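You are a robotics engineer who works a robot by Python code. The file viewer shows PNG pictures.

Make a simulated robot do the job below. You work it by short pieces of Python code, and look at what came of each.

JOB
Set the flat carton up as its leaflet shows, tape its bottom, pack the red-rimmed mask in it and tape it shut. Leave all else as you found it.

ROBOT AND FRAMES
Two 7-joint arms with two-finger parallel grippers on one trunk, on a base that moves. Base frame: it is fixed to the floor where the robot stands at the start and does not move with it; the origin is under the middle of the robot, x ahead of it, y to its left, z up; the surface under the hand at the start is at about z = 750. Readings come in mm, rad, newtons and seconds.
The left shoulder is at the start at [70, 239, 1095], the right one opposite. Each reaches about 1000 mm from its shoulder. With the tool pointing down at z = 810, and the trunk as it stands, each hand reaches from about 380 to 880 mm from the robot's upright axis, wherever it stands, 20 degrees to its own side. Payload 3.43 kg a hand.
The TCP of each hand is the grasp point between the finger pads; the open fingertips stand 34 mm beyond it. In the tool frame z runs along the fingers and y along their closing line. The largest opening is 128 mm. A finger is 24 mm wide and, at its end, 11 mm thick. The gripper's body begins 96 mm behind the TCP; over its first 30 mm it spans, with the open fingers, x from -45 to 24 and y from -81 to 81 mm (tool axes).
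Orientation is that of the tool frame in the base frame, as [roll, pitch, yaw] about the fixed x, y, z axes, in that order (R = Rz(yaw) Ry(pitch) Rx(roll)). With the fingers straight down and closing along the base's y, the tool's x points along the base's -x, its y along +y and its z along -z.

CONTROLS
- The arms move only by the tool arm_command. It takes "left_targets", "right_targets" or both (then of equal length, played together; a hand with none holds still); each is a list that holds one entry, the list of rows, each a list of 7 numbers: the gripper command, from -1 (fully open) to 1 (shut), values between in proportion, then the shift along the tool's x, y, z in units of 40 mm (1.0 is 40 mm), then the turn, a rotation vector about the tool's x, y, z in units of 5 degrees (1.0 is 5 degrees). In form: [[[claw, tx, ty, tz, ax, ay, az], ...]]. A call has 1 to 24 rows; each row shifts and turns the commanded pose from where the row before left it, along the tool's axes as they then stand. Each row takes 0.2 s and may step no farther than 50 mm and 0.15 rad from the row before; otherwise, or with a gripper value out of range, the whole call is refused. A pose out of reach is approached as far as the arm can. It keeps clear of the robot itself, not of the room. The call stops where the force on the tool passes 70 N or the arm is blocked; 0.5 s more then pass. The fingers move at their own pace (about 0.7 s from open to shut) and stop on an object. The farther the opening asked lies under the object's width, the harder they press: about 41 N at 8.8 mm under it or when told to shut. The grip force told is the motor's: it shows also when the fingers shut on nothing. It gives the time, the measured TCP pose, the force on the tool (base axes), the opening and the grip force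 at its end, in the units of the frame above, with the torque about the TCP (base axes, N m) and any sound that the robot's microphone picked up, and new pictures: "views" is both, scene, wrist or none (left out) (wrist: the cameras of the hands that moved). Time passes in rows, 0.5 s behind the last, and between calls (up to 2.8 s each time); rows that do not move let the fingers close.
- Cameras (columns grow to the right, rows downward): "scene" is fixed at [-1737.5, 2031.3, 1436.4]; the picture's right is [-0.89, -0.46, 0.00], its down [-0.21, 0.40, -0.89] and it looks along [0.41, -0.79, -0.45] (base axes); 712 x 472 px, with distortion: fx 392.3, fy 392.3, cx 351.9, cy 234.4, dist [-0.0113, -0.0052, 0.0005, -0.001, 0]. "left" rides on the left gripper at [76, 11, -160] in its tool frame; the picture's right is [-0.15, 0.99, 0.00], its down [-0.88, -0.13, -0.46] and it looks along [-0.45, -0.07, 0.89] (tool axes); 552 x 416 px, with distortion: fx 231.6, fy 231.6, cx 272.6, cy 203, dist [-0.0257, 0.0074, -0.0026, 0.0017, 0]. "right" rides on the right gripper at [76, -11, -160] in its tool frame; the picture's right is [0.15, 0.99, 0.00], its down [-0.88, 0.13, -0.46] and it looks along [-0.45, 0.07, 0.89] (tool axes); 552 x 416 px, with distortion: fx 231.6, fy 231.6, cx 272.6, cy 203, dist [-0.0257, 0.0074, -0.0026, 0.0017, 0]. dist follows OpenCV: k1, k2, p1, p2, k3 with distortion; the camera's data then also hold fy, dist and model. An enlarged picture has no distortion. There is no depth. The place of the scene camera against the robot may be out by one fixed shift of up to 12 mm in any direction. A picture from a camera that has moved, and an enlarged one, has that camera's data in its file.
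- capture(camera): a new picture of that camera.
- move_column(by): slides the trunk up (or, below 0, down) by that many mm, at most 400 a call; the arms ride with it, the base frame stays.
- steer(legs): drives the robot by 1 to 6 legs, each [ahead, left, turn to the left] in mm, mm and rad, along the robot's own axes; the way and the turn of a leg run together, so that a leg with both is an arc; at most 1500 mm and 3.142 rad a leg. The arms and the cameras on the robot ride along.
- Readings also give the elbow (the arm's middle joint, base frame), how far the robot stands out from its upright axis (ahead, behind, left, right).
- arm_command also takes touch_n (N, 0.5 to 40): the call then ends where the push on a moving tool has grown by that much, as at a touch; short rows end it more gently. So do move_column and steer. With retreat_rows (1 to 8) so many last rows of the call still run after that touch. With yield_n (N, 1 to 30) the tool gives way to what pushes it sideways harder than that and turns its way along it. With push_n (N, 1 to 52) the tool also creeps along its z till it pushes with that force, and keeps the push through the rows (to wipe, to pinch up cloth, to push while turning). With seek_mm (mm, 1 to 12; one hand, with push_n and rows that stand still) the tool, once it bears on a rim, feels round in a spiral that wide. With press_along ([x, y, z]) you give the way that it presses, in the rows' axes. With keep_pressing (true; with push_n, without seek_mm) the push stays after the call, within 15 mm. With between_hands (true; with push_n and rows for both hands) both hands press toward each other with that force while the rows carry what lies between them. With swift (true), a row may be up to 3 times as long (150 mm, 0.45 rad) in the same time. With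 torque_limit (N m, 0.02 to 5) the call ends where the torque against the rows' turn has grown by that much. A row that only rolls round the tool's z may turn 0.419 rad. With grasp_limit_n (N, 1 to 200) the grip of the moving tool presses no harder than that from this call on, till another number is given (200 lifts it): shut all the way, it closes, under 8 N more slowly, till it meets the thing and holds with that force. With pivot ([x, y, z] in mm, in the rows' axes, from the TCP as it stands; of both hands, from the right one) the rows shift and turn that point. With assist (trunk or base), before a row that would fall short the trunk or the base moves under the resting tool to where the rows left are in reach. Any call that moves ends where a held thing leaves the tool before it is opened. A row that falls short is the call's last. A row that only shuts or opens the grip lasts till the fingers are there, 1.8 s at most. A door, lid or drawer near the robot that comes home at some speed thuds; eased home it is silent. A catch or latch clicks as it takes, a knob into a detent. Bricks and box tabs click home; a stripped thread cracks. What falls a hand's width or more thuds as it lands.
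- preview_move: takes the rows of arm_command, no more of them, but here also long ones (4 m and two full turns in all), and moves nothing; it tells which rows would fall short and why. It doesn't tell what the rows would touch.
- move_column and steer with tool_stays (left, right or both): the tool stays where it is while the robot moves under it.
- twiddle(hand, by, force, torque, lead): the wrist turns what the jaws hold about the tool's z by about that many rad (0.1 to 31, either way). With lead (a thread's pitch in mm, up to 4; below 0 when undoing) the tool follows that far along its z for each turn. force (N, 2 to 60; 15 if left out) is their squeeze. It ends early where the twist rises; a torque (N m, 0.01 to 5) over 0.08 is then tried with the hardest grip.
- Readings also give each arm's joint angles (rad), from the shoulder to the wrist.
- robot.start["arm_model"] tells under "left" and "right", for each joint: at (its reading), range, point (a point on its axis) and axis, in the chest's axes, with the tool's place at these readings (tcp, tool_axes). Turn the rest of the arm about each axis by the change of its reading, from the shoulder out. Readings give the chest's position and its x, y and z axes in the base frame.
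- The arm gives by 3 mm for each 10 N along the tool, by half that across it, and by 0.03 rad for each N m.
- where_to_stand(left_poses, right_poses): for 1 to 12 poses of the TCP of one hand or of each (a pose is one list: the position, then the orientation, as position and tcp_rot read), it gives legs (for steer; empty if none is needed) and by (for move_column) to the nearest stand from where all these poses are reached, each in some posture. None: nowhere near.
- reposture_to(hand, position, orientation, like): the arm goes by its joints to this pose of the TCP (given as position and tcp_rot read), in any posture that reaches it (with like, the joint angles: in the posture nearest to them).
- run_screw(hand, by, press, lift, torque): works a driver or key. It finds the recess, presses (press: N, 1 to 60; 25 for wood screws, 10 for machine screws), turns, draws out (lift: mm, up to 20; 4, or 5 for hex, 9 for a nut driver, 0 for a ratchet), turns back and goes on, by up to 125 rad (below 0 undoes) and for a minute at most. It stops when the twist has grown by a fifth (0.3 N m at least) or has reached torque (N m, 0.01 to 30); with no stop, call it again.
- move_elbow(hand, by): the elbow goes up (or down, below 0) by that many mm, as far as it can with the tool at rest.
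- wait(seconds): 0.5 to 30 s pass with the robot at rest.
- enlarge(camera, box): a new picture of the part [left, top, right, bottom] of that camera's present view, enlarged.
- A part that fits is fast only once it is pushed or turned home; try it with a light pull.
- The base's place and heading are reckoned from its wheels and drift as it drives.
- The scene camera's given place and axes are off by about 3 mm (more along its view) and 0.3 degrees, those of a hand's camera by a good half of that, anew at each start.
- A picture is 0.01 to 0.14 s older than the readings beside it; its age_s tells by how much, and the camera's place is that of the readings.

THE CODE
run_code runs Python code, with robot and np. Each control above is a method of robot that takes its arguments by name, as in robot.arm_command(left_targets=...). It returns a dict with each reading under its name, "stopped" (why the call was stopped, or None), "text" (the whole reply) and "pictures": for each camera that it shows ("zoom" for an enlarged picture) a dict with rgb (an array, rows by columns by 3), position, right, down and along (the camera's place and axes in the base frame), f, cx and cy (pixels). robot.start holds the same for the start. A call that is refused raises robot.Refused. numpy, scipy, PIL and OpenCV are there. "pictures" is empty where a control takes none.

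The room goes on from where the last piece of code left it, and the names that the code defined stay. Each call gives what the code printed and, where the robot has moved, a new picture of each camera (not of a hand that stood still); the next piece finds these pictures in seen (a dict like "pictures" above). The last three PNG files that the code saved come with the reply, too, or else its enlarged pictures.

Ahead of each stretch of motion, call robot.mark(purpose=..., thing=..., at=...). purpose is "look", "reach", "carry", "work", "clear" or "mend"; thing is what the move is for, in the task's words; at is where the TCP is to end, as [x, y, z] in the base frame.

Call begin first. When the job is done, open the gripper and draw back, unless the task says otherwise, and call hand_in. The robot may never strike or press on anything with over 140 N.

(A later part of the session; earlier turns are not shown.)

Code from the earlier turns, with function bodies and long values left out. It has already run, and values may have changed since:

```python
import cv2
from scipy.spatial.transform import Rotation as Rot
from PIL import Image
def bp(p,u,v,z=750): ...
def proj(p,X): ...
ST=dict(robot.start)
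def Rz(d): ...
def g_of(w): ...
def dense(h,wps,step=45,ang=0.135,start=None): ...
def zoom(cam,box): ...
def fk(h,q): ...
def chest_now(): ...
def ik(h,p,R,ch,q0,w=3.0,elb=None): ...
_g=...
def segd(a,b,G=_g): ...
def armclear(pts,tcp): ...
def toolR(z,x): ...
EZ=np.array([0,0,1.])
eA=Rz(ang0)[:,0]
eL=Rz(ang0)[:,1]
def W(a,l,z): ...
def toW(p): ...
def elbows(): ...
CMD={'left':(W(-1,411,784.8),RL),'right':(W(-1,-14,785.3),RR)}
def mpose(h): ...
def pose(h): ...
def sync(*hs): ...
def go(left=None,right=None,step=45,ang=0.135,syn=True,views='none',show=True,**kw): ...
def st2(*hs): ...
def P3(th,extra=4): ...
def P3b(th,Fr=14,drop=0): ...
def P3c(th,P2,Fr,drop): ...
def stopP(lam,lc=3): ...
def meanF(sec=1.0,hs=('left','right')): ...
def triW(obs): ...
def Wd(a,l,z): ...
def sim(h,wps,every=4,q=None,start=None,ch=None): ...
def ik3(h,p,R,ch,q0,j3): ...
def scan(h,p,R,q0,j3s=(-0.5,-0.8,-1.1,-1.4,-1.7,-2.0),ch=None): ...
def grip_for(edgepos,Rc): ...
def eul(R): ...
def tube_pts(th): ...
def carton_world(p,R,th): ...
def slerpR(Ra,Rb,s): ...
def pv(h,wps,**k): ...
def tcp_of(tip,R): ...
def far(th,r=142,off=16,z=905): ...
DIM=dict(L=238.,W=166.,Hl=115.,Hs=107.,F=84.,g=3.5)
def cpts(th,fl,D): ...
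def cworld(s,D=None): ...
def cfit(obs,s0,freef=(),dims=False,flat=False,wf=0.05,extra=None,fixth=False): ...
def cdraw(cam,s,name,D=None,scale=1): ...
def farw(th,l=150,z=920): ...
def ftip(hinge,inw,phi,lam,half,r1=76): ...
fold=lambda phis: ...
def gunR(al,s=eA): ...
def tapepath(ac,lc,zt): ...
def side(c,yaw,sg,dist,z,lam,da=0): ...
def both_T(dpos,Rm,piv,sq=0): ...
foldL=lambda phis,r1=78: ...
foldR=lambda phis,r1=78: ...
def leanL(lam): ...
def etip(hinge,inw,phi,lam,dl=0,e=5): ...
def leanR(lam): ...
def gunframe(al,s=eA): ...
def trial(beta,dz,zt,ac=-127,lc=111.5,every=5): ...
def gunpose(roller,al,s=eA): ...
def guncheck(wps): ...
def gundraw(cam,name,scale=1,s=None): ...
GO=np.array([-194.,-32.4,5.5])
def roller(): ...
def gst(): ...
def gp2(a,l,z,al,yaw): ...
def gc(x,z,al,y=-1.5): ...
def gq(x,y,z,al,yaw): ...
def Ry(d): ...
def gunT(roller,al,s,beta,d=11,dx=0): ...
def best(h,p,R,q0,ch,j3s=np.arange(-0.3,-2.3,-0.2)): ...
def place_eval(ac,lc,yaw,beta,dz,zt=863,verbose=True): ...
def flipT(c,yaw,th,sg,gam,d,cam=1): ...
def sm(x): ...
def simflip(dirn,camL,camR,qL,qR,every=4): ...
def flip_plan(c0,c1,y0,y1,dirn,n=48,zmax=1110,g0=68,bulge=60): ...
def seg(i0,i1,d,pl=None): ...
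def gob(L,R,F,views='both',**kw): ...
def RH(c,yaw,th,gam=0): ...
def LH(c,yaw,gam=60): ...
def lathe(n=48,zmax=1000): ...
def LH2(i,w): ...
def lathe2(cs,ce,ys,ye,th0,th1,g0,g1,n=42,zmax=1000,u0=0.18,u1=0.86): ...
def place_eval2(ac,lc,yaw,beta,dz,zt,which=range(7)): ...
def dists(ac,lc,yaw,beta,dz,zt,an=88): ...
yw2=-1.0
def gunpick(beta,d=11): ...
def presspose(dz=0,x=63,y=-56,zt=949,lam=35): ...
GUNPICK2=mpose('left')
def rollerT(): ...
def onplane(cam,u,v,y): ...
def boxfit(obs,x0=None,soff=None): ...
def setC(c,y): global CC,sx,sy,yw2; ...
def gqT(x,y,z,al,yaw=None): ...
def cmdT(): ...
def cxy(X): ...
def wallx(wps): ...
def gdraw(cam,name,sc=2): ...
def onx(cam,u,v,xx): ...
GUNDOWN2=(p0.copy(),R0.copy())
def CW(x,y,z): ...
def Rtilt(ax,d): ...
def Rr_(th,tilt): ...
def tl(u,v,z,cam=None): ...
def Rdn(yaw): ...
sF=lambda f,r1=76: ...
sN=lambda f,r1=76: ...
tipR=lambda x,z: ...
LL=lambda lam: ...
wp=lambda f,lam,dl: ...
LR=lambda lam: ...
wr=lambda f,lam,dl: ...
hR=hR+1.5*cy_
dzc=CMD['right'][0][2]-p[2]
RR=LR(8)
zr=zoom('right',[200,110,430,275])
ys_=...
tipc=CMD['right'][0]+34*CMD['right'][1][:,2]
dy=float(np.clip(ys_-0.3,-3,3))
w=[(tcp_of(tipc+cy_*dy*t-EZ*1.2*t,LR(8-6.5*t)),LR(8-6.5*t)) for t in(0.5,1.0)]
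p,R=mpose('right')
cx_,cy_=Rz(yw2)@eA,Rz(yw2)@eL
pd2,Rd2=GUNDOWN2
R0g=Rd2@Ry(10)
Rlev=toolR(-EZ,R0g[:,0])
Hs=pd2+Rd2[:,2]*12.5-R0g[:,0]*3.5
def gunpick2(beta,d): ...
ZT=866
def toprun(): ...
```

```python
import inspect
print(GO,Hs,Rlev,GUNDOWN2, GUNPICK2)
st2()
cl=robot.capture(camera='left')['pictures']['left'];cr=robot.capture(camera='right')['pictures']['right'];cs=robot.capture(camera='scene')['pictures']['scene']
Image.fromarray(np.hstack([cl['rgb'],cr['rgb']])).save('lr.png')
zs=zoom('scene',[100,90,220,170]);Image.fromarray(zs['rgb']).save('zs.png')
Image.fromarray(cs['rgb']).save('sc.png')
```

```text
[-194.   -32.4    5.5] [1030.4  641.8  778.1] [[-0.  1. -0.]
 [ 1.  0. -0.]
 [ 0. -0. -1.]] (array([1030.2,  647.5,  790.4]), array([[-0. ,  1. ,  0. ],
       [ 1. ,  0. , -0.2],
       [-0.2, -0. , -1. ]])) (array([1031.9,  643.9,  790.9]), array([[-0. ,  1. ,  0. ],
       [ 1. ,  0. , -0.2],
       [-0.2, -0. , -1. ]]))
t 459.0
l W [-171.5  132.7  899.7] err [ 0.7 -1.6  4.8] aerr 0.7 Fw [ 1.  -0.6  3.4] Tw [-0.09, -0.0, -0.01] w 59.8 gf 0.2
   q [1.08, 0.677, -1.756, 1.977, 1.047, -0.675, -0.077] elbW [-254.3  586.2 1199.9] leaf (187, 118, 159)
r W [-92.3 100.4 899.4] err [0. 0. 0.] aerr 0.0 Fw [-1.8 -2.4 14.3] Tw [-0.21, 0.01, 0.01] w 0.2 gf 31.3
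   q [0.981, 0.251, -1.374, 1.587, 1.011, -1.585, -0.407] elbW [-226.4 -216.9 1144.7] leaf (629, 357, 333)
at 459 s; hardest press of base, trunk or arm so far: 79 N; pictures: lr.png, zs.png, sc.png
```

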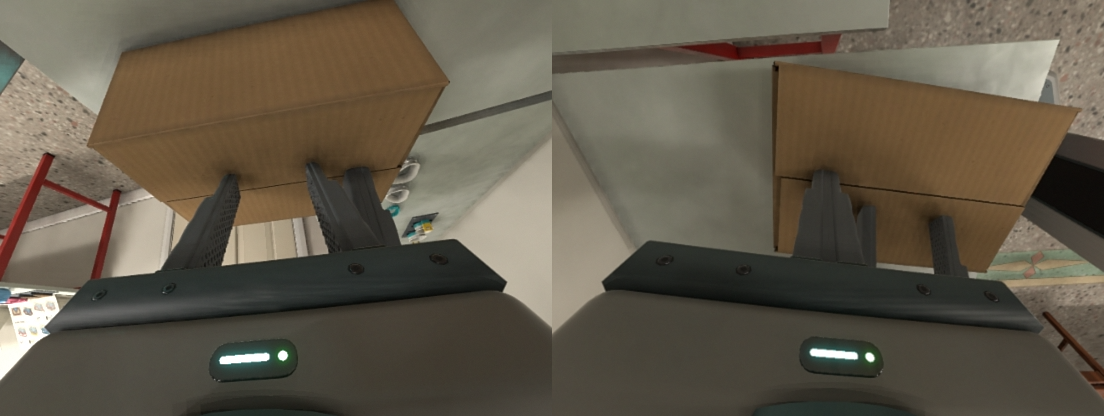

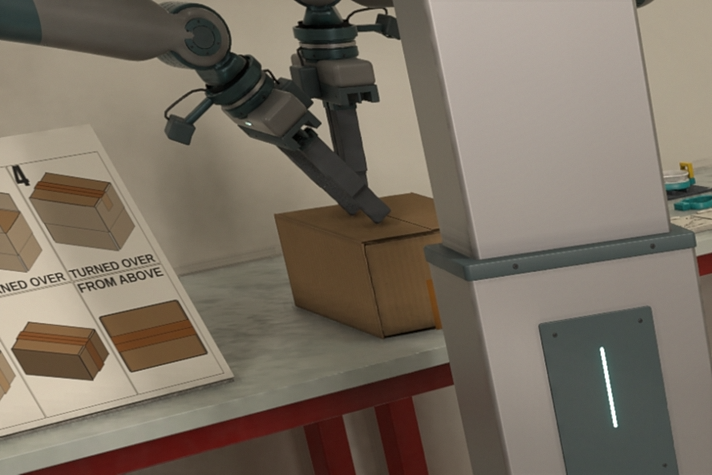

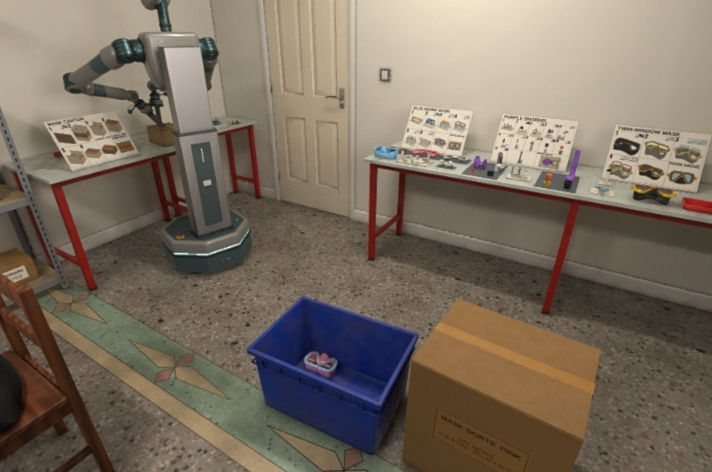

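```python
BETA=14;GD=12.5;GDX=0
pg,Rg=gunpick2(14,12.5);zg=Rg[:,2]
p0,R0_=mpose('left')
print(toW(pg),pg)
app=[(p0+Wd(0,15,35),R0_,g_of(60)),(W(-150,290,1010),slerpR(R0_,Rg,.35),g_of(50)),(W(-100,480,1020),slerpR(R0_,Rg,.75),g_of(50)),(pg-115*zg,Rg,g_of(50)),(pg-55*zg,Rg,g_of(50))]
print(np.degrees(Rot.from_matrix(R0_.T@Rg).magnitude()))
q=sim('left',app,every=2)
print(wallx(app))
pv('left',app+[(pg,Rg,g_of(50))])
```

```text
[-98.2 692.5 790.7] [1030.3  644.9  790.7]
28.225984342622052
0 [-171.5  147.7  934.7] [1.14, 0.73, -1.75, 2.04, 1.12, -0.7, -0.1] 0.0 0.0 elbW [-258.2  599.3 1226. ] wr [-182.9  284.9 1126.4] (211, 142, 165)
2 [-160.8  218.9  972.4] [1.23, 0.88, -1.75, 2.1, 1.25, -0.76, -0.16] 0.0 0.0 elbW [-284.7  647.7 1270.6] wr [-176.1  342.7 1172.7] (254, 173, 145)
4 [-150.  290. 1010.] [1.33, 1.02, -1.74, 2.13, 1.4, -0.85, -0.26] 0.0 0.0 elbW [-320.9  687.7 1308.9] wr [-168.5  399.7 1218.2] (292, 210, 121)
6 [-130.  366. 1014.] [1.36, 1.13, -1.73, 2.05, 1.52, -0.91, -0.43] 0.0 0.0 elbW [-355.9  713.1 1325. ] wr [-150.6  462.2 1228.6] (309, 231, 103)
8 [-110.  442. 1018.] [1.39, 1.2, -1.73, 1.94, 1.61, -0.98, -0.59] 0.0 0.0 elbW [-382.9  728.8 1336. ] wr [-131.9  524.3 1238.1] (323, 256, 127)
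10 [-101.5  519.7 1000.4] [1.37, 1.26, -1.73, 1.8, 1.67, -1.0, -0.76] 0.0 0.0 elbW [-406.1  739.4 1337.1] wr [-123.8  591.2 1224.2] (328, 255, 157)
12 [-104.5  599.1  961.2] [1.3, 1.3, -1.75, 1.62, 1.74, -0.97, -0.97] 0.0 0.0 elbW [-422.3  745.1 1330.1] wr [-126.9  663.1 1187.3] (324, 234, 177)
14 [-107.4  678.5  921.9] [1.23, 1.29, -1.75, 1.4, 1.84, -0.94, -1.2] 0.0 0.0 elbW [-423.2  743.9 1317.9] wr [-129.7  734.9 1150.1] (313, 214, 196)
16 [-106.1  711.5  873.2] [1.13, 1.22, -1.75, 1.21, 1.94, -0.88, -1.35] 0.0 0.0 elbW [-405.6  732.7 1293.2] wr [-128.2  764.1 1102.3] (285, 186, 205)
17 [-103.3  704.8  844.1] [1.08, 1.17, -1.75, 1.16, 1.96, -0.84, -1.37] 0.0 0.0 elbW [-393.5  723.4 1276.5] wr [-125.4  757.4 1073.2] (267, 168, 205)
[(808, 824), (862, 877), (960, 971), (1027, 1036), (1027, 1036)]
every row is in reach
at 459 s; hardest press of base, trunk or arm so far: 79 N; pictures: scene
```

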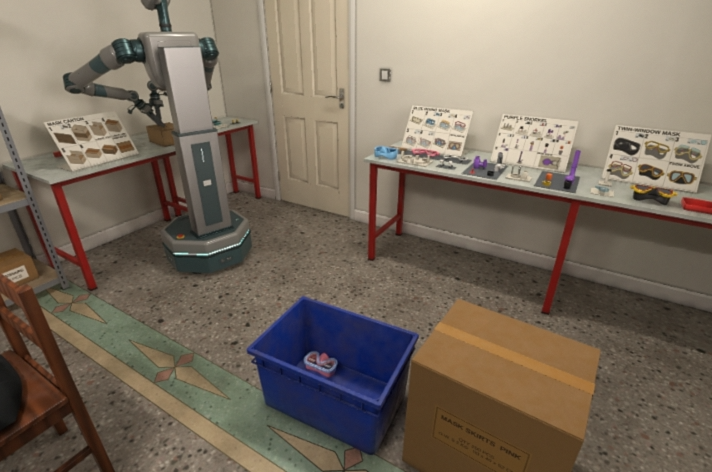

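```python
robot.mark(purpose='reach',thing='tape gun',at=[float(v) for v in pg])
CMD['left']=(mpose('left')[0]-np.array([0,0,1.0]),CMD['left'][1])
app=[(p0+Wd(0,20,38),R0_,g_of(60)),(W(-135,290,1010),slerpR(R0_,Rg,.35),g_of(50))]
r=go(left=app,step=42)
st2('right')
cr=robot.capture(camera='right')['pictures']['right'];Image.fromarray(cr['rgb']).resize((1104,832)).save('r.png')
```

```text
t 461.6
l W [-135.6  291.2 1006.5] err [-0.6  1.2 -3.5] aerr 0.7 Fw [0.1 1.  0.7] Tw [-0.02, 0.0, -0.01] w 50.0 gf 0.0
   q [1.346, 1.011, -1.742, 2.101, 1.431, -0.84, -0.291] elbW [-314.5  687.3 1304.6] leaf (292, 213, 127)
hardest press of base, trunk or arm so far: 79 N
stops so far: 1
t 461.6
r W [-92.1 100.5 899.4] err [0.2 0.1 0. ] aerr 0.3 Fw [-2.4 -2.6 13.6] Tw [-0.21, 0.07, -0.02] w 0.2 gf 32.1
   q [0.984, 0.251, -1.372, 1.588, 1.016, -1.59, -0.407] elbW [-228.4 -217.1 1140.1] leaf (625, 355, 332)
at 462 s; hardest press of base, trunk or arm so far: 79 N; pictures: scene, left, r.png
```

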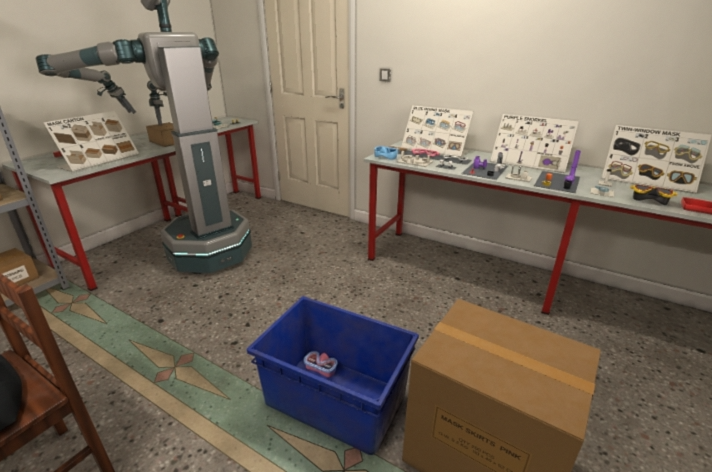

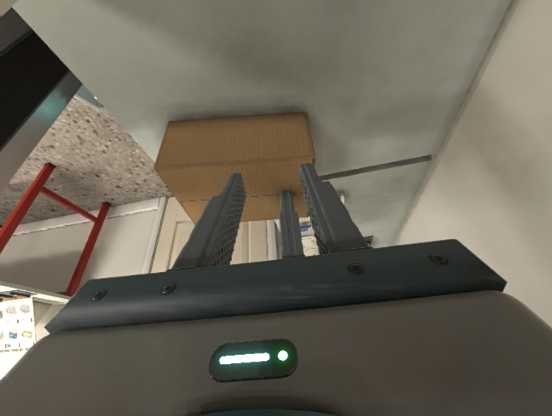

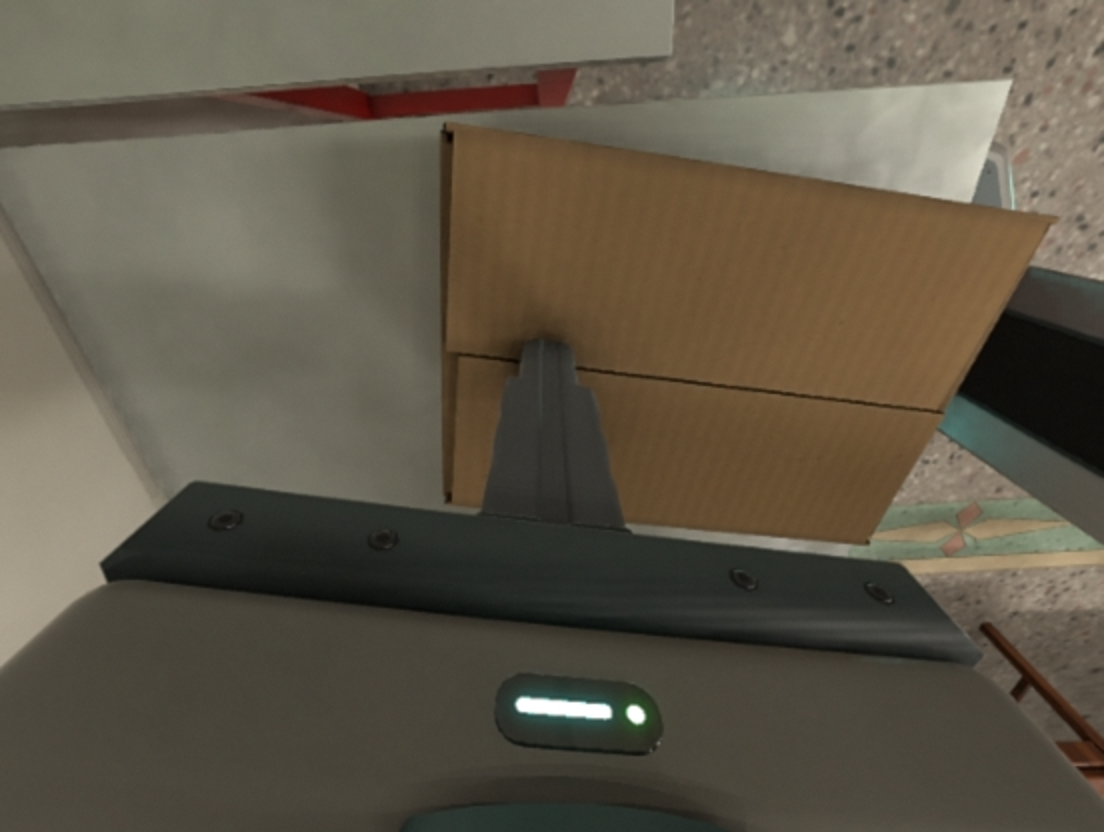

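```python
CRF=cr
sync('left')
app=[(W(-92,480,1020),slerpR(R0_,Rg,.75),g_of(50)),(pg-115*zg,Rg,g_of(50)),(pg-55*zg,Rg,g_of(50))]
r=go(left=app,step=42,views='wrist')
cl=r['pictures']['left']
im=np.ascontiguousarray(cl['rgb']).copy()
# draw gun model at last set-down pose
def gdraw_at(cam,p,R,beta,gd,gdx,name,sc=2):
    im=np.ascontiguousarray(cam['rgb']).copy()
    R0=R@Ry(beta);rc=p+R[:,2]*gd-R0@np.array([gdx,0,7.5])+R0@GO;t=np.linspace(0,2*np.pi,60)
    for (cx,cy,rad,col) in[(0,0,12.5,(255,0,255)),(106,61,54,(0,255,0))]:
        for z in(-24,24):
            X=rc+np.stack([cx+rad*np.cos(t),cy+rad*np.sin(t),z+0*t],1)@R0.T
            cv2.polylines(im,[np.round(proj(cam,X)).astype(np.int32)],False,col,1,cv2.LINE_AA)
    X=rc+np.array([[11.4,26.3,-26],[11.4,26.3,26]])@R0.T;cv2.polylines(im,[np.round(proj(cam,X)).astype(np.int32)],False,(255,255,0),1)
    H=p+R[:,2]*gd;X=np.array([H-R0[:,0]*60,H+R0[:,0]*60]);cv2.polylines(im,[np.round(proj(cam,X)).astype(np.int32)],False,(255,0,0),1)
    Image.fromarray(im).resize((im.shape[1]*sc,im.shape[0]*sc)).save(name)
gdraw_at(cl,pg,Rg,14,12.5,0,'g.png')
```

```text
t 465.1
l W [-102.2  705.5  844.7] err [1.1 0.7 0.6] aerr 0.2 Fw [-0.   0.1  0.5] Tw [0.02, 0.01, -0.03] w 50.0 gf 0.2
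   q [1.098, 1.192, -1.761, 1.197, 1.943, -0.84, -1.346] elbW [-398.9  726.8 1276.7] leaf (271, 170, 203)
hardest press of base, trunk or arm so far: 79 N
stops so far: 1
at 465 s; hardest press of base, trunk or arm so far: 79 N; pictures: scene, left, g.png
```

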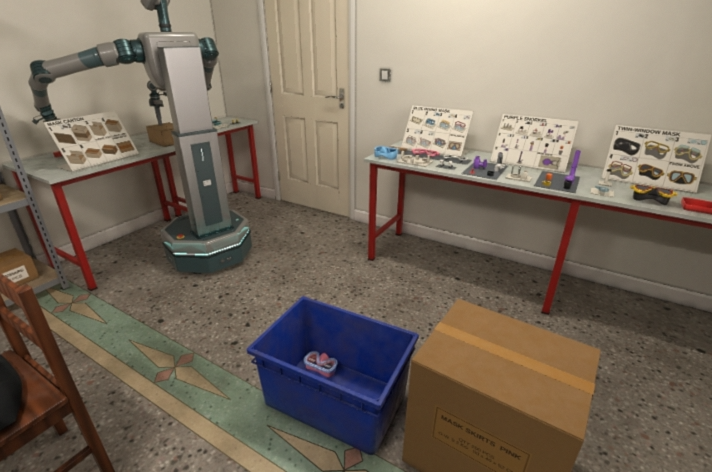

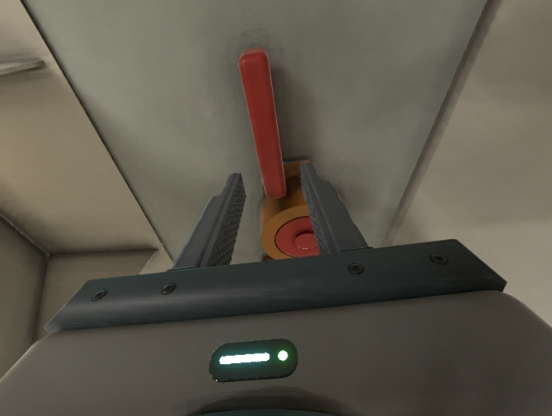

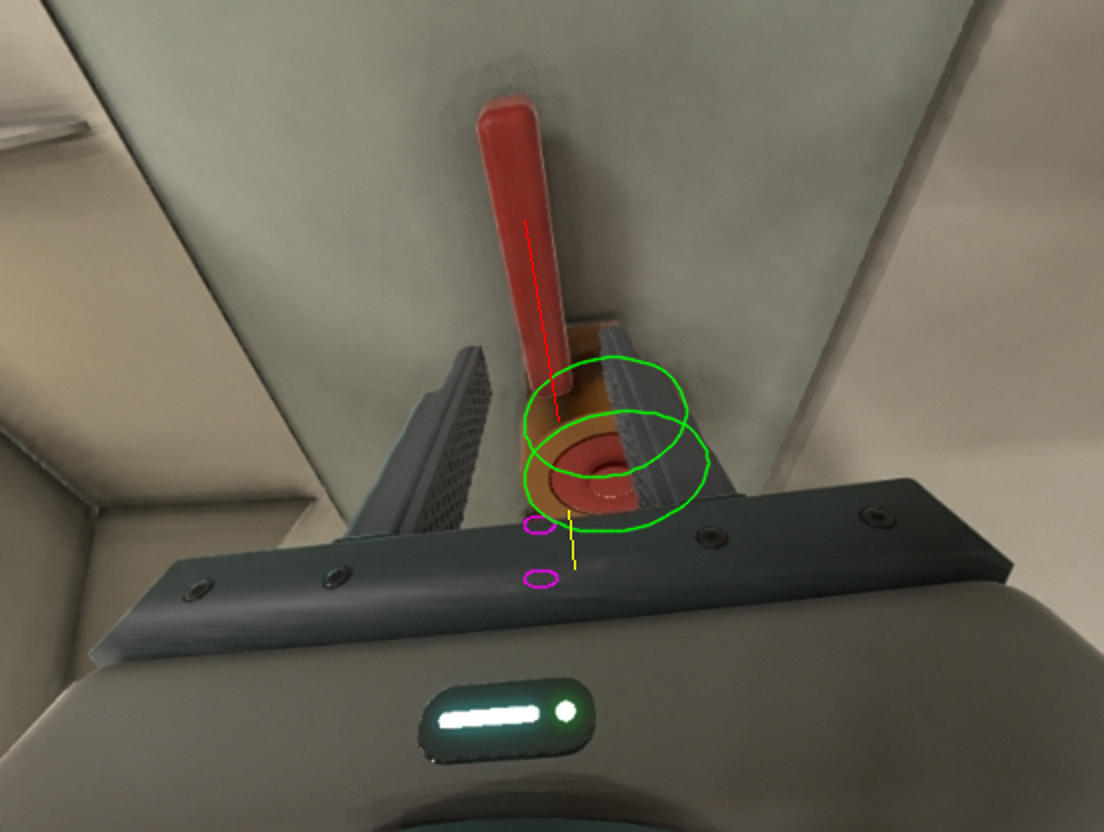

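```python
print(bp(cl,253,58,791),bp(cl,274,193,791))
CLG=cl
r=go(left=[(pg,Rg,g_of(50),3)],step=25)
if not r['bad']:
    r=go(left=[(pg,Rg,1,1),(pg,Rg,1,3)],views='wrist')
    cl=r['pictures']['left'];gdraw(cl,'g.png')
```

```text
[1027.1  742.5  791. ] [1029.7  619.2  791. ]
t 466.4
l W [-95.9 693.2 792.4] err [2.2 0.7 1.7] aerr 0.2 Fw [-0.2 -0.3 -0.3] Tw [0.0, 0.0, -0.01] w 50.0 gf 0.1
   q [1.011, 1.094, -1.765, 1.079, 2.005, -0.766, -1.41] elbW [-374.2  709.2 1243.2] leaf (236, 139, 201)
hardest press of base, trunk or arm so far: 79 N
stops so far: 1
t 467.5
l W [-96.1 692.7 791.9] err [2.1 0.2 1.2] aerr 0.2 Fw [-1.6 -1.5  2. ] Tw [0.17, -0.01, -0.09] w 21.9 gf 40.7
   q [1.009, 1.093, -1.763, 1.077, 2.007, -0.77, -1.414] elbW [-375.7  706.  1244.6] leaf (235, 139, 201)
hardest press of base, trunk or arm so far: 79 N
stops so far: 1
at 468 s; hardest press of base, trunk or arm so far: 79 N; pictures: scene, left, g.png
```

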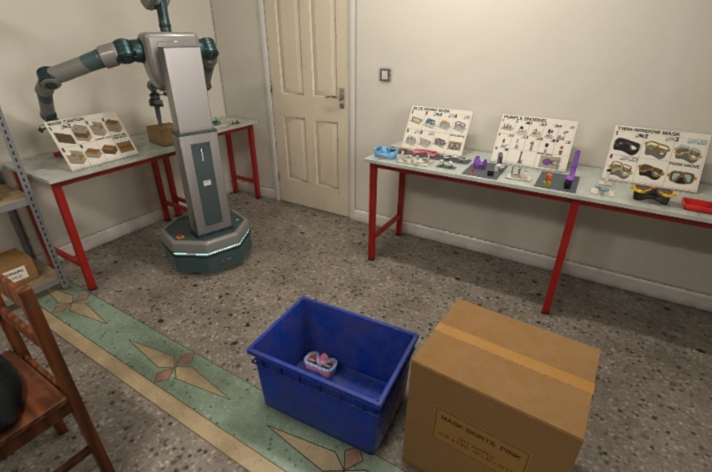

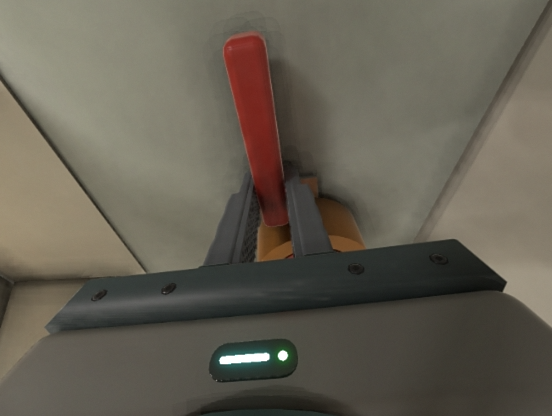

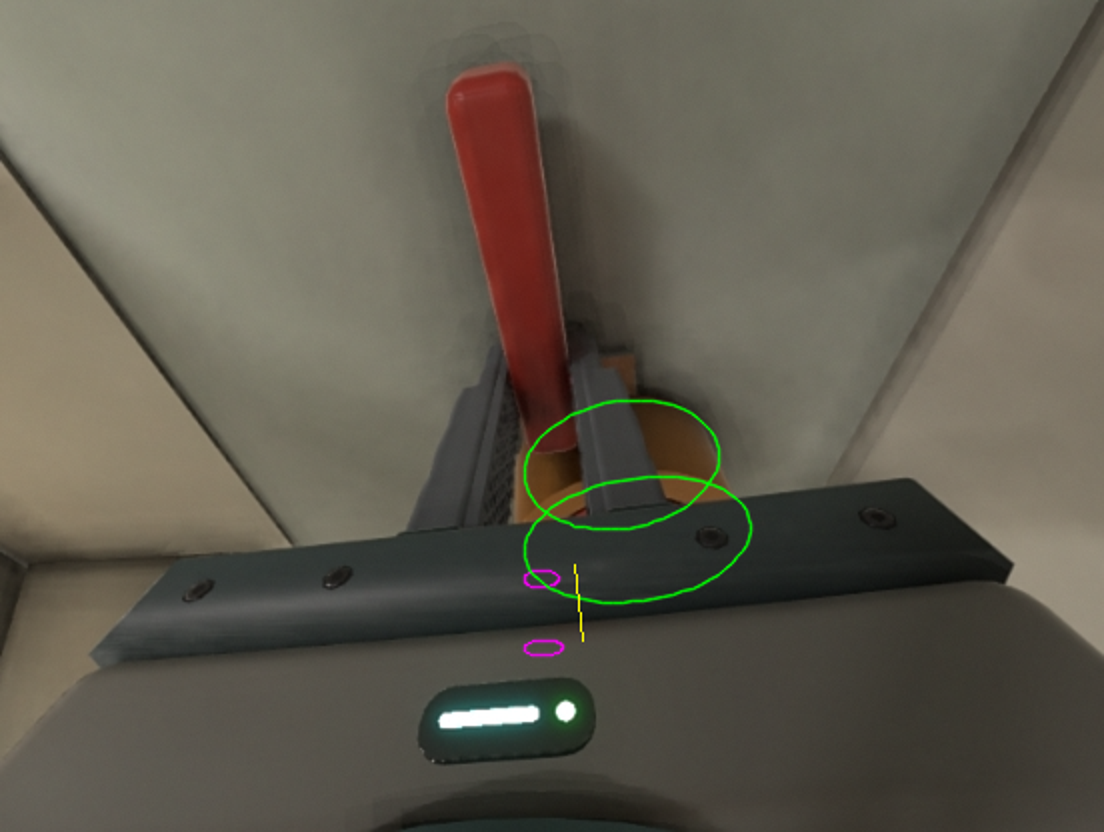

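```python
GUNPICK3=mpose('left')
p,R=mpose('left')
GD=(p[2]-778.6)/-R[2,2];H=p+R[:,2]*GD;GDX=H[1]-Hs[1];print(GD,GDX,DIM)
for nm,(u,v) in dict(farR=(444,123),nearR=(1056,216),nearL=(871,543),farL=(446,503),seamN=(943,412),seamFR=(447,351),seamFL=(458,354),seam1=(700,383)).items():
    print(nm,cxy(bp(CRF,u/2-.25,v/2-.25,866)))
Ru=gqT(0,0,1000,80)[1]
pg,Rg=CMD['left'];zg=Rg[:,2]
carry=[(pg+np.array([0,0,130]),Rg),(W(-105,570,1100),slerpR(Rg,Ru,.22)),(W(-165,395,1230),slerpR(Rg,Ru,.60)),gqT(-110,80,ZT+110,70),gqT(-150,10,ZT+20,72),gqT(-148,-2,ZT-57,82)]
q=sim('left',carry,every=3)
print(wallx(carry))
```

```text
13.709416724503642 -0.8620318274719239 {'L': 241.0, 'W': 170.0, 'Hl': 112.0, 'Hs': 104.0, 'F': 86.0, 'g': 3.5}
farR [124.1 -88.3 866. ]
nearR [-112.9  -88.9  866. ]
nearL [-120.5   83.3  866. ]
farL [118.   84.1 866. ]
seamN [-115.6   -1.4  866. ]
seamFR [120.  -2. 866.]
seamFL [115.2  -1.2 866. ]
seam1 [  5.   -1.3 866. ]
0 [-98.2 692.5 834.1] [1.08, 1.15, -1.77, 1.16, 1.95, -0.82, -1.34] 0.0 0.0 elbW [-386.3  720.6 1270.4] wr [-120.3  745.2 1063.1] (260, 163, 206)
3 [-99.5 668.  956.6] [1.32, 1.27, -1.76, 1.41, 1.82, -1.09, -1.01] 0.0 0.0 elbW [-411.9  742.8 1327.2] wr [-105.2  722.8 1186.1] (319, 246, 205)
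6 [-103.6  594.5 1064.1] [1.52, 1.22, -1.74, 1.5, 1.91, -1.44, -0.5] 0.0 0.0 elbW [-386.2  733.7 1357.6] wr [ -62.9  664.8 1285.8] (345, 318, 183)
9 [-118.3  531.1 1128.9] [1.61, 1.16, -1.74, 1.53, 2.11, -1.6, -0.07] 0.0 0.0 elbW [-363.9  722.4 1373.6] wr [ -42.2  627.3 1330.6] (358, 347, 183)
12 [-138.3  472.8 1172.2] [1.64, 1.14, -1.75, 1.58, 2.33, -1.62, 0.34] 0.0 0.0 elbW [-357.2  718.4 1381. ] wr [ -42.   601.1 1345.3] (365, 357, 189)
15 [-158.3  414.4 1215.6] [1.67, 1.16, -1.76, 1.68, 2.54, -1.52, 0.74] 0.0 0.0 elbW [-363.3  721.7 1386.8] wr [ -59.4  576.7 1355.5] (371, 363, 211)
18 [-182.1  351.5 1218.3] [1.65, 1.18, -1.81, 1.85, 2.68, -1.27, 1.08] 0.0 0.0 elbW [-372.5  726.9 1379.8] wr [ -94.2  542.7 1325.3] (365, 341, 213)
21 [-207.7  286.2 1200.8] [1.6, 1.19, -1.87, 2.04, 2.78, -0.94, 1.34] 0.0 0.0 elbW [-377.1  729.4 1367. ] wr [-144.8  499.7 1279.5] (353, 285, 215)
24 [-233.3  220.9 1183.4] [1.51, 1.17, -1.91, 2.24, 2.86, -0.53, 1.57] 0.0 0.0 elbW [-370.   725.  1348.9] wr [-207.6  447.9 1242.9] (334, 229, 207)
27 [-263.6  152.7 1142.1] [1.29, 1.05, -1.86, 2.38, 2.83, -0.11, 1.7] 0.0 0.0 elbW [-337.1  698.  1295.5] wr [-267.2  382.4 1195.9] (279, 184, 182)
30 [-305.8   95.6 1045.5] [0.97, 0.87, -1.83, 2.32, 2.64, 0.09, 1.53] 0.0 0.0 elbW [-323.8  649.5 1195.2] wr [-315.4  324.8 1101. ] (179, 134, 142)
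31 [-321.4   88.1 1008.1] [0.84, 0.84, -1.8, 2.28, 2.53, 0.11, 1.45] 0.0 0.0 elbW [-341.4  641.  1160.4] wr [-335.9  316.7 1064.5] (148, 125, 142)
[(1028, 1037), (1059, 1001), (1014, 907), (785, 770), (720, 703), (676, 649)]
at 468 s; hardest press of base, trunk or arm so far: 79 N; pictures: none, as the robot has not moved
```

```python
z1=zoom('scene',[42,105,142,175]);Image.fromarray(z1['rgb']).resize((z1['rgb'].shape[1]*2,z1['rgb'].shape[0]*2),Image.LANCZOS).save('leaf.png')
guncheck(carry)
```

```text
[-98.2 692.5 834.1] roller [-56.8 510.5 898.5] leaflet 230 minz 802.0 mina -136.0
[-99.5 668.  956.6] roller [ -35.2  491.9 1018.7] leaflet 199 minz 927.0 mina -148.0
[-103.6  594.5 1064.1] roller [  22.1  448.3 1106.6] leaflet 127 minz 1011.0 mina -181.0
[-118.3  531.1 1128.9] roller [  49.4  427.2 1136.2] leaflet 136 minz 1046.0 mina -212.0
[-138.3  472.8 1172.2] roller [  47.4  417.1 1134.8] leaflet 158 minz 1063.0 mina -235.0
[-158.3  414.4 1215.6] roller [  19.4  406.3 1129.8] leaflet 131 minz 1085.0 mina -244.0
[-182.1  351.5 1218.3] roller [ -40.3  383.3 1084.6] leaflet 83 minz 1061.0 mina -244.0
[-207.7  286.2 1200.8] roller [-125.1  344.3 1031.1] leaflet 73 minz 1014.0 mina -273.0
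[-233.3  220.9 1183.4] roller [-222.6  287.2  997.6] leaflet 112 minz 984.0 mina -329.0
[-263.6  152.7 1142.1] roller [-300.   213.8  957.8] leaflet 177 minz 946.0 mina -374.0
[-305.8   95.6 1045.5] roller [-321.8  158.8  859. ] leaflet 215 minz 847.0 mina -409.0
at 468 s; hardest press of base, trunk or arm so far: 79 N; pictures: leaf.png
```

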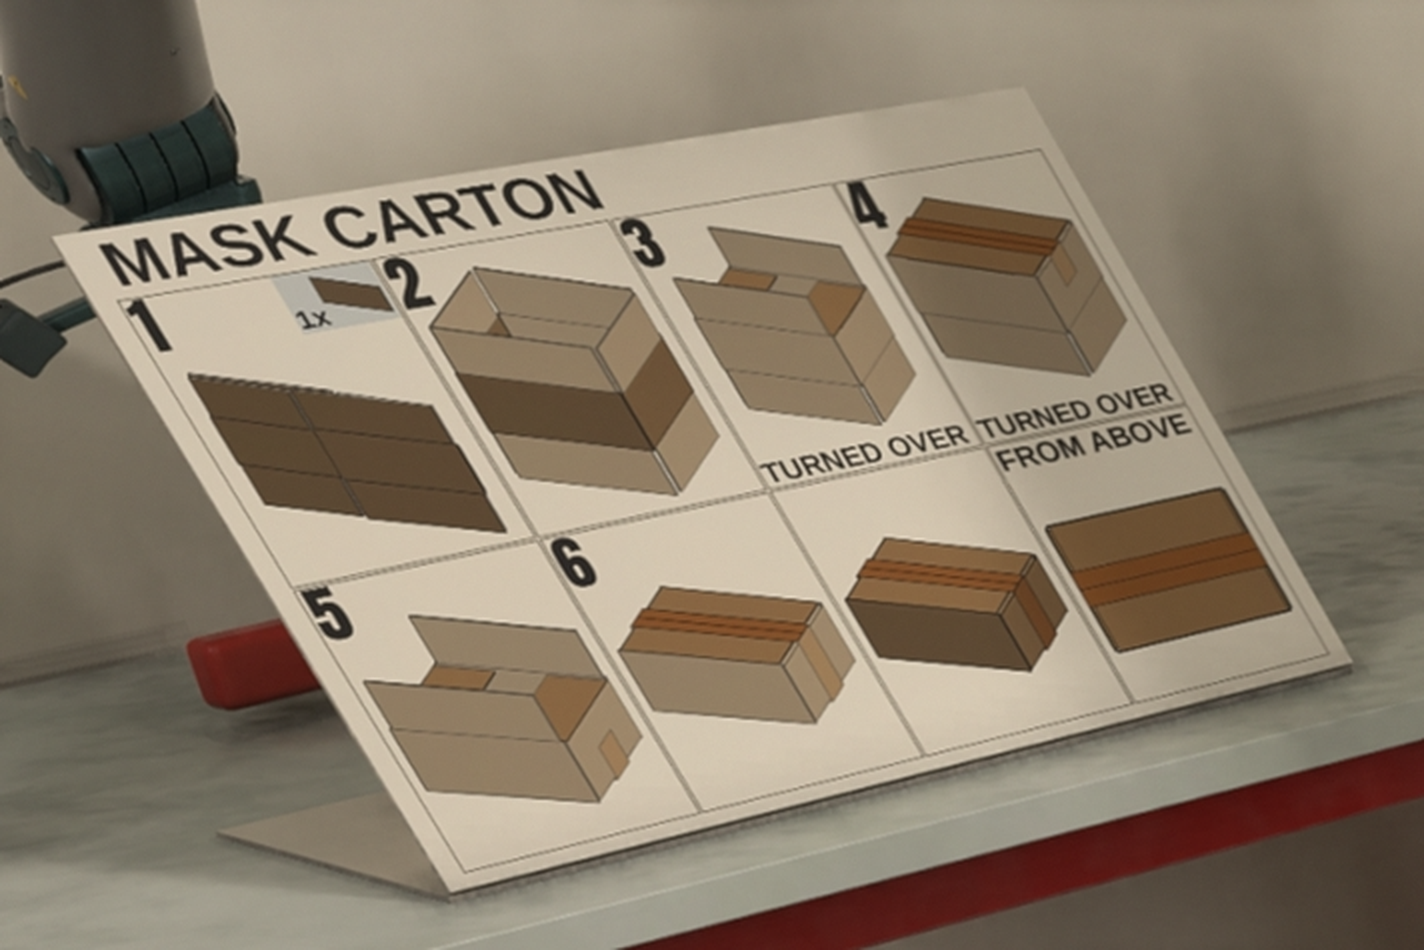

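```python
def gunpts(p,R):
    R0=R@Ry(BETA);rc=p+R[:,2]*GD-R0@np.array([GDX,0,7.5])+R0@GO;t=np.linspace(0,2*np.pi,13)[:-1];out=[]
    for (cx,cy,rad) in[(0,0,12.5),(106,61,54),(15,45,15)]:
        for z in(-28,28):
            out.append(rc+np.stack([cx+rad*np.cos(t),cy+rad*np.sin(t),z+0*t],1)@R0.T)
    H=p+R[:,2]*GD;out.append(np.array([H+R0[:,0]*s for s in(-20,30,70,105)]))
    return np.vstack(out)
def gcheck(wps,ev=2):
    for p,R,g in dense('left',wps)[::ev]:
        Pw=gunpts(p,R);C=np.array([toW(v) for v in Pw]);Cc=np.array([cxy(v) for v in Pw])
        dl=min(np.linalg.norm(_g-v,axis=1).min() for v in Pw)
        dbox=np.linalg.norm(np.maximum(np.abs(Cc-np.array([2,-1,808]))-np.array([121,87,58]),0),axis=1).min()
        print(toW(p),'leaflet',round(dl),'box',round(dbox),'minz',C[:,2].min().round(),'mina',C[:,0].min().round(),'maxX',Pw[:,0].max().round())
gcheck(carry)
```

```text
[-98.2 692.5 834.1] leaflet 243 box 295 minz 795.0 mina -138.0 maxX 1116.0
[-98.2 692.5 920.7] leaflet 202 box 296 minz 881.0 mina -138.0 maxX 1116.0
[-100.9  643.5  992.4] leaflet 166 box 271 minz 933.0 mina -159.0 maxX 1113.0
[-103.6  594.5 1064.1] leaflet 137 box 270 minz 984.0 mina -177.0 maxX 1106.0
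[-111.7  550.6 1114.4] leaflet 147 box 273 minz 1015.0 mina -195.0 maxX 1090.0
[-125.   511.7 1143.3] leaflet 157 box 268 minz 1026.0 mina -214.0 maxX 1076.0
[-138.3  472.8 1172.2] leaflet 141 box 261 minz 1034.0 mina -226.0 maxX 1054.0
[-151.7  433.9 1201.1] leaflet 120 box 252 minz 1043.0 mina -234.0 maxX 1031.0
[-165.  395. 1230.] leaflet 103 box 244 minz 1055.0 mina -236.0 maxX 1001.0
[-182.1  351.5 1218.3] leaflet 77 box 202 minz 1029.0 mina -236.0 maxX 953.0
[-199.1  308.  1206.7] leaflet 74 box 164 minz 1008.0 mina -263.0 maxX 897.0
[-216.2  264.5 1195. ] leaflet 104 box 130 minz 986.0 mina -299.0 maxX 832.0
[-233.3  220.9 1183.4] leaflet 153 box 106 minz 971.0 mina -331.0 maxX 761.0
[-250.3  177.4 1171.7] leaflet 200 box 98 minz 964.0 mina -362.0 maxX 738.0
[-276.8  127.9 1112.5] leaflet 239 box 41 minz 904.0 mina -387.0 maxX 693.0
[-305.8   95.6 1045.5] leaflet 259 box 18 minz 835.0 mina -408.0 maxX 645.0
at 468 s; hardest press of base, trunk or arm so far: 79 N; pictures: none, as the robot has not moved
```

```python
carry=[(pg+np.array([0,0,130]),Rg),(W(-105,570,1100),slerpR(Rg,Ru,.22)),(W(-160,390,1235),slerpR(Rg,Ru,.60)),gqT(-110,75,ZT+115,70),gqT(-152,8,ZT+20,75),gqT(-148,-1.4,ZT-30,82)]
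ok=pv('left',carry)
robot.mark(purpose='carry',thing='tape gun',at=[float(v) for v in carry[-1][0]])
r=go(left=carry[:1],step=35)
if ok and not r['bad'] and 20.5<ST['left_gripper_width']<23:
    r=go(left=carry[1:5],step=42,ang=0.12)
    print(rollerT());st2('right')
    cr=robot.capture(camera='right')['pictures']['right'];gdraw(cr,'gr.png')
    zs=zoom('scene',[120,85,200,150]);gdraw(zs,'gs.png',1)
```

```text
every row is in reach
t 469.7
l W [-97.7 691.1 924.1] err [ 0.4 -1.4  3.4] aerr 0.4 Fw [-0.4 -0.1 -3.8] Tw [0.26, 0.21, -0.02] w 21.9 gf 41.3
   q [1.244, 1.285, -1.754, 1.381, 1.824, -0.955, -1.182] elbW [-422.   746.7 1319.1] leaf (313, 221, 206)
hardest press of base, trunk or arm so far: 79 N
stops so far: 1
t 477.5
l W [-302.6  100.8 1086.9] err [-0.4  0.8  2.8] aerr 0.7 Fw [ 0.5 -0.8 -4.4] Tw [0.07, -0.11, -0.05] w 21.9 gf 40.9
   q [1.22, 0.86, -2.033, 2.41, 2.283, 0.185, 2.016] elbW [-284.   644.1 1255. ] leaf (239, 165, 168)
hardest press of base, trunk or arm so far: 79 N
stops so far: 1
hardest press of base, trunk or arm so far: 79 N
stops so far: 1
(array([-150.9,   10.1,  888.6]), 75.4)
t 477.5
r W [-92.  100.8 899.4] err [0.3 0.3 0. ] aerr 0.2 Fw [-1.7 -3.3 13.3] Tw [-0.24, 0.04, -0.02] w 0.2 gf 31.8
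   q [0.983, 0.251, -1.375, 1.583, 1.012, -1.585, -0.408] elbW [-230.  -214.3 1143. ] leaf (626, 355, 332)
at 477 s; hardest press of base, trunk or arm so far: 79 N; pictures: scene, left, gr.png, gs.png
```

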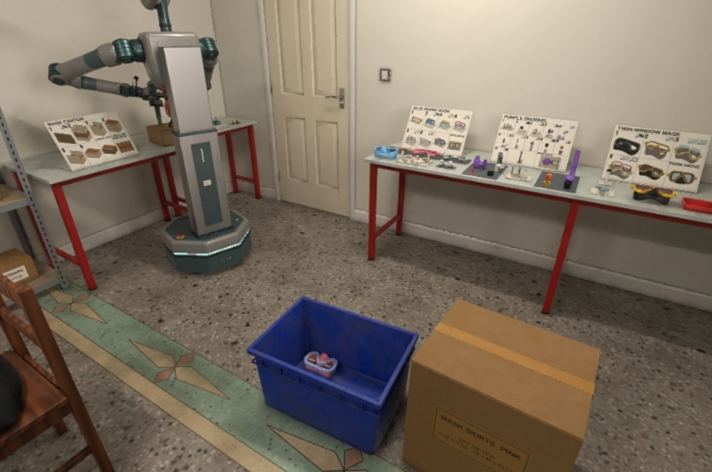

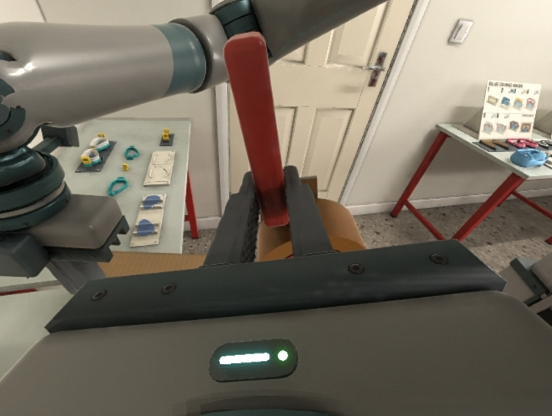

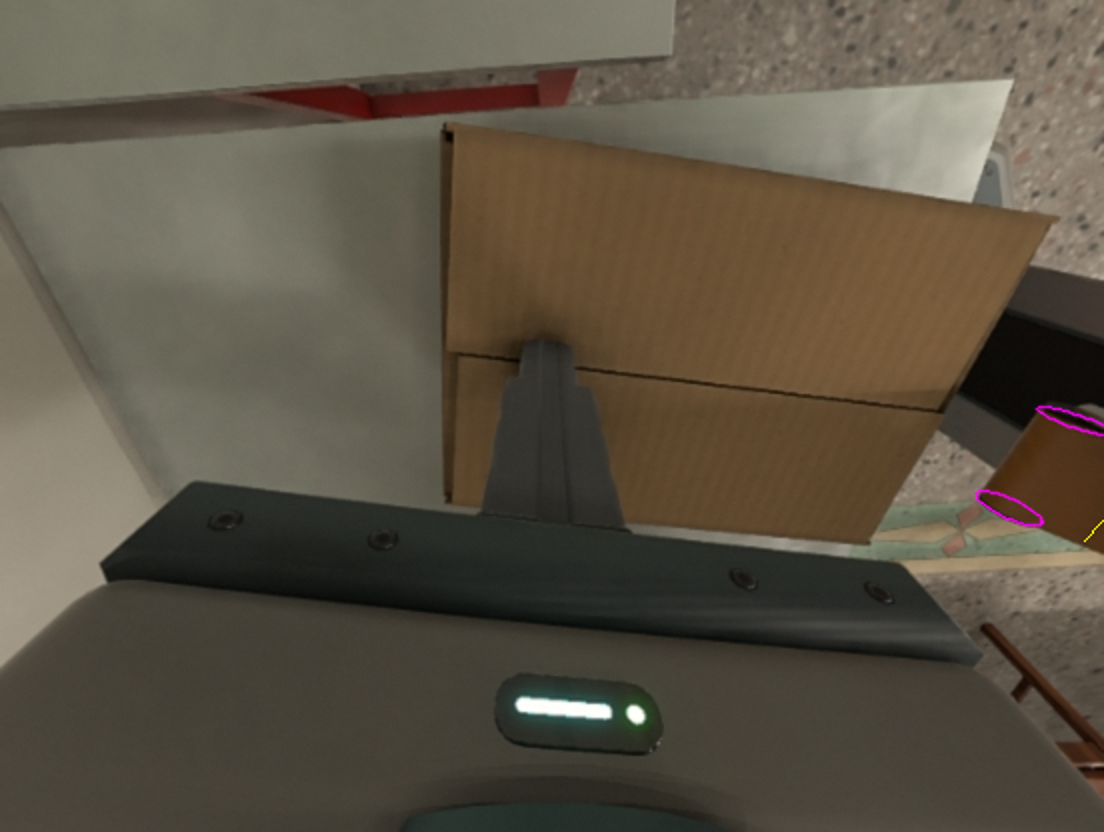

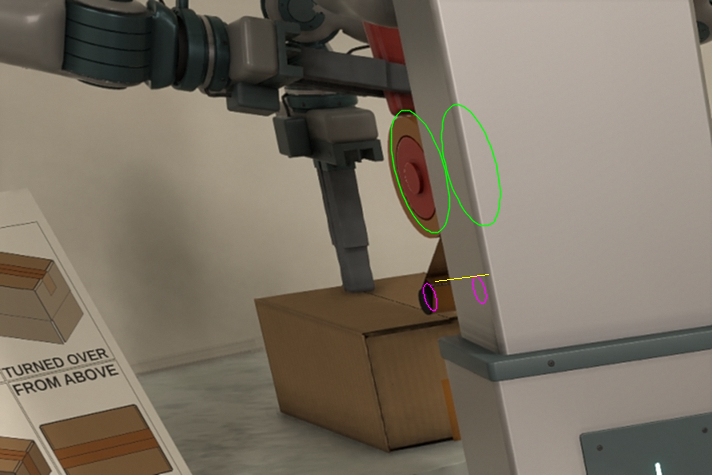

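```python
zs=zoom('scene',[150,108,180,132])
im=np.ascontiguousarray(zs['rgb']).copy()
def drawbox(im,cam,col=(0,255,255)):
    T=[CW(124,-88.3,866),CW(-113,-88.9,866),CW(-120.5,83.3,866),CW(118,84,866)]
    cv2.polylines(im,[np.round(proj(cam,np.array(T))).astype(np.int32)],True,col,1,cv2.LINE_AA)
    cv2.polylines(im,[np.round(proj(cam,np.array([CW(-120.5,83.3,866),CW(-120.5,83.3,750)]))).astype(np.int32)],False,col,1,cv2.LINE_AA)
drawbox(im,zs);z2=dict(zs);z2['rgb']=im;gdraw(z2,'gs.png',2)
zr=zoom('right',[452,165,552,290]);gdraw(zr,'gr.png',1)
```

```text
at 477 s; hardest press of base, trunk or arm so far: 79 N; pictures: gs.png, gr.png
```

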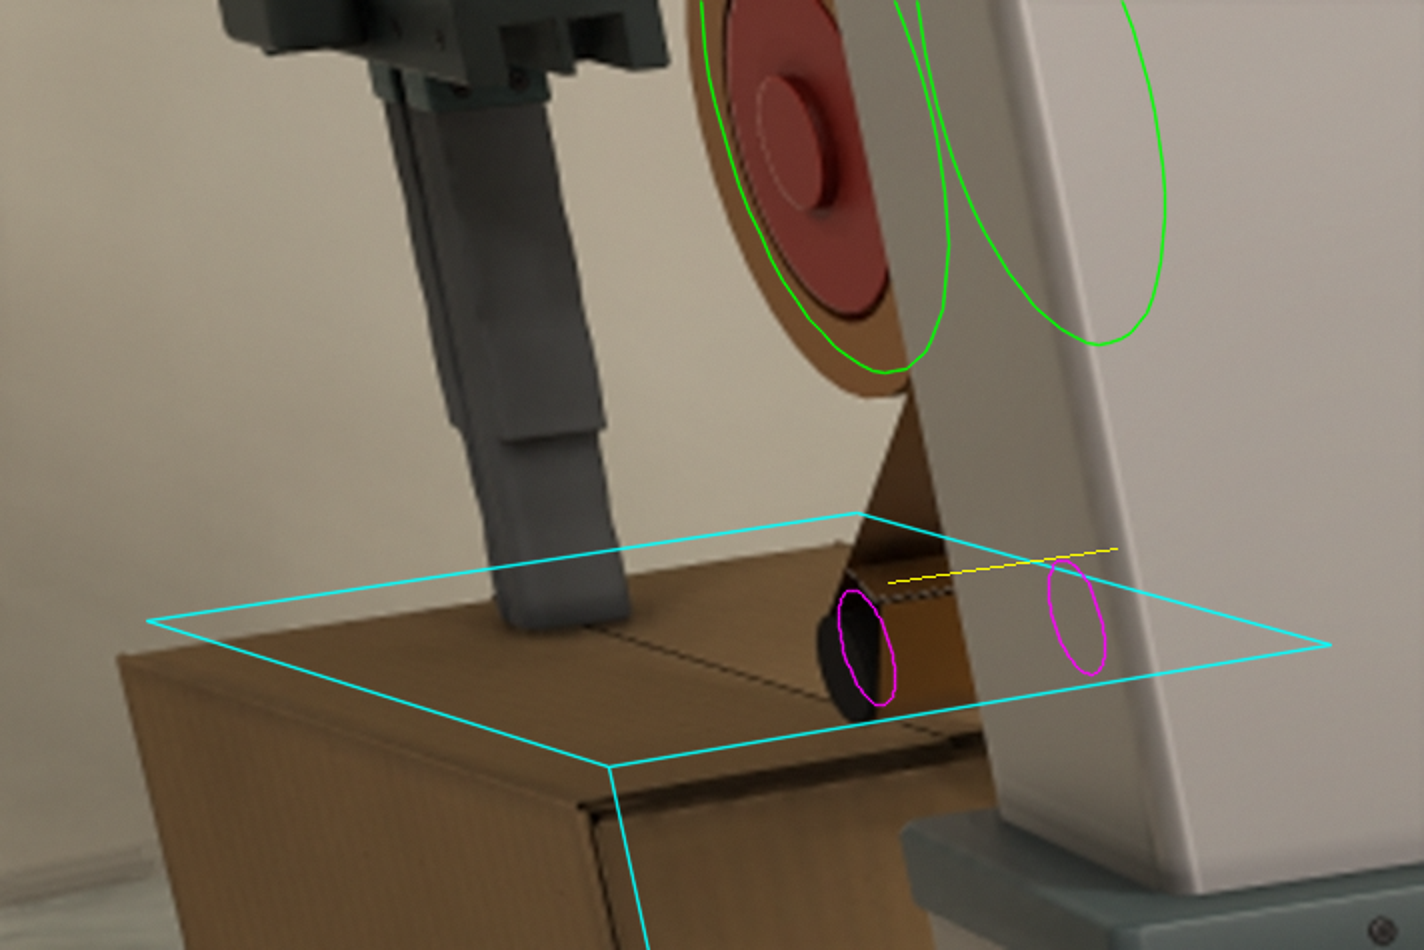

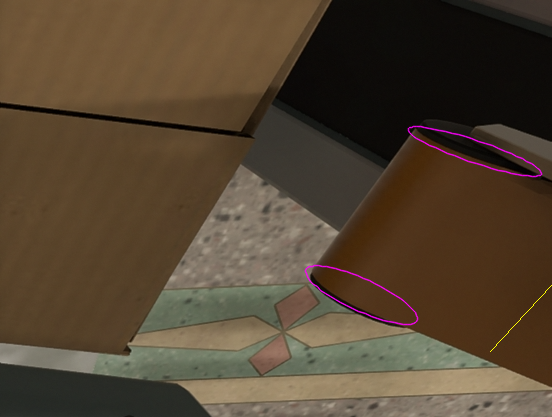

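```python
YS=-1.4
robot.mark(purpose='work',thing='tape on the carton top',at=[float(v) for v in gqT(-126,YS,ZT-58,86)[0]])
w=[gqT(-148,YS,ZT-25,82,yw2+1.5),gqT(-140,YS,ZT-58,86,yw2+2)]
r=go(left=w,step=25,ang=0.07)
print(rollerT(),cmdT())
```

```text
t 479.6
l W [-329.8   87.3 1007.7] err [-2.1 -0.   1.5] aerr 0.5 Fw [-0.3 -0.7 -4.5] Tw [0.08, -0.11, 0.01] w 21.9 gf 40.7
   q [1.049, 0.775, -2.119, 2.328, 2.107, 0.374, 1.833] elbW [-292.9  620.9 1193.6] leaf (177, 133, 161)
hardest press of base, trunk or arm so far: 79 N
stops so far: 1
(array([-141.7,    0. ,  809.4]), 86.1) [-140.    -1.4  808. ]
at 480 s; hardest press of base, trunk or arm so far: 79 N; pictures: scene, left
```

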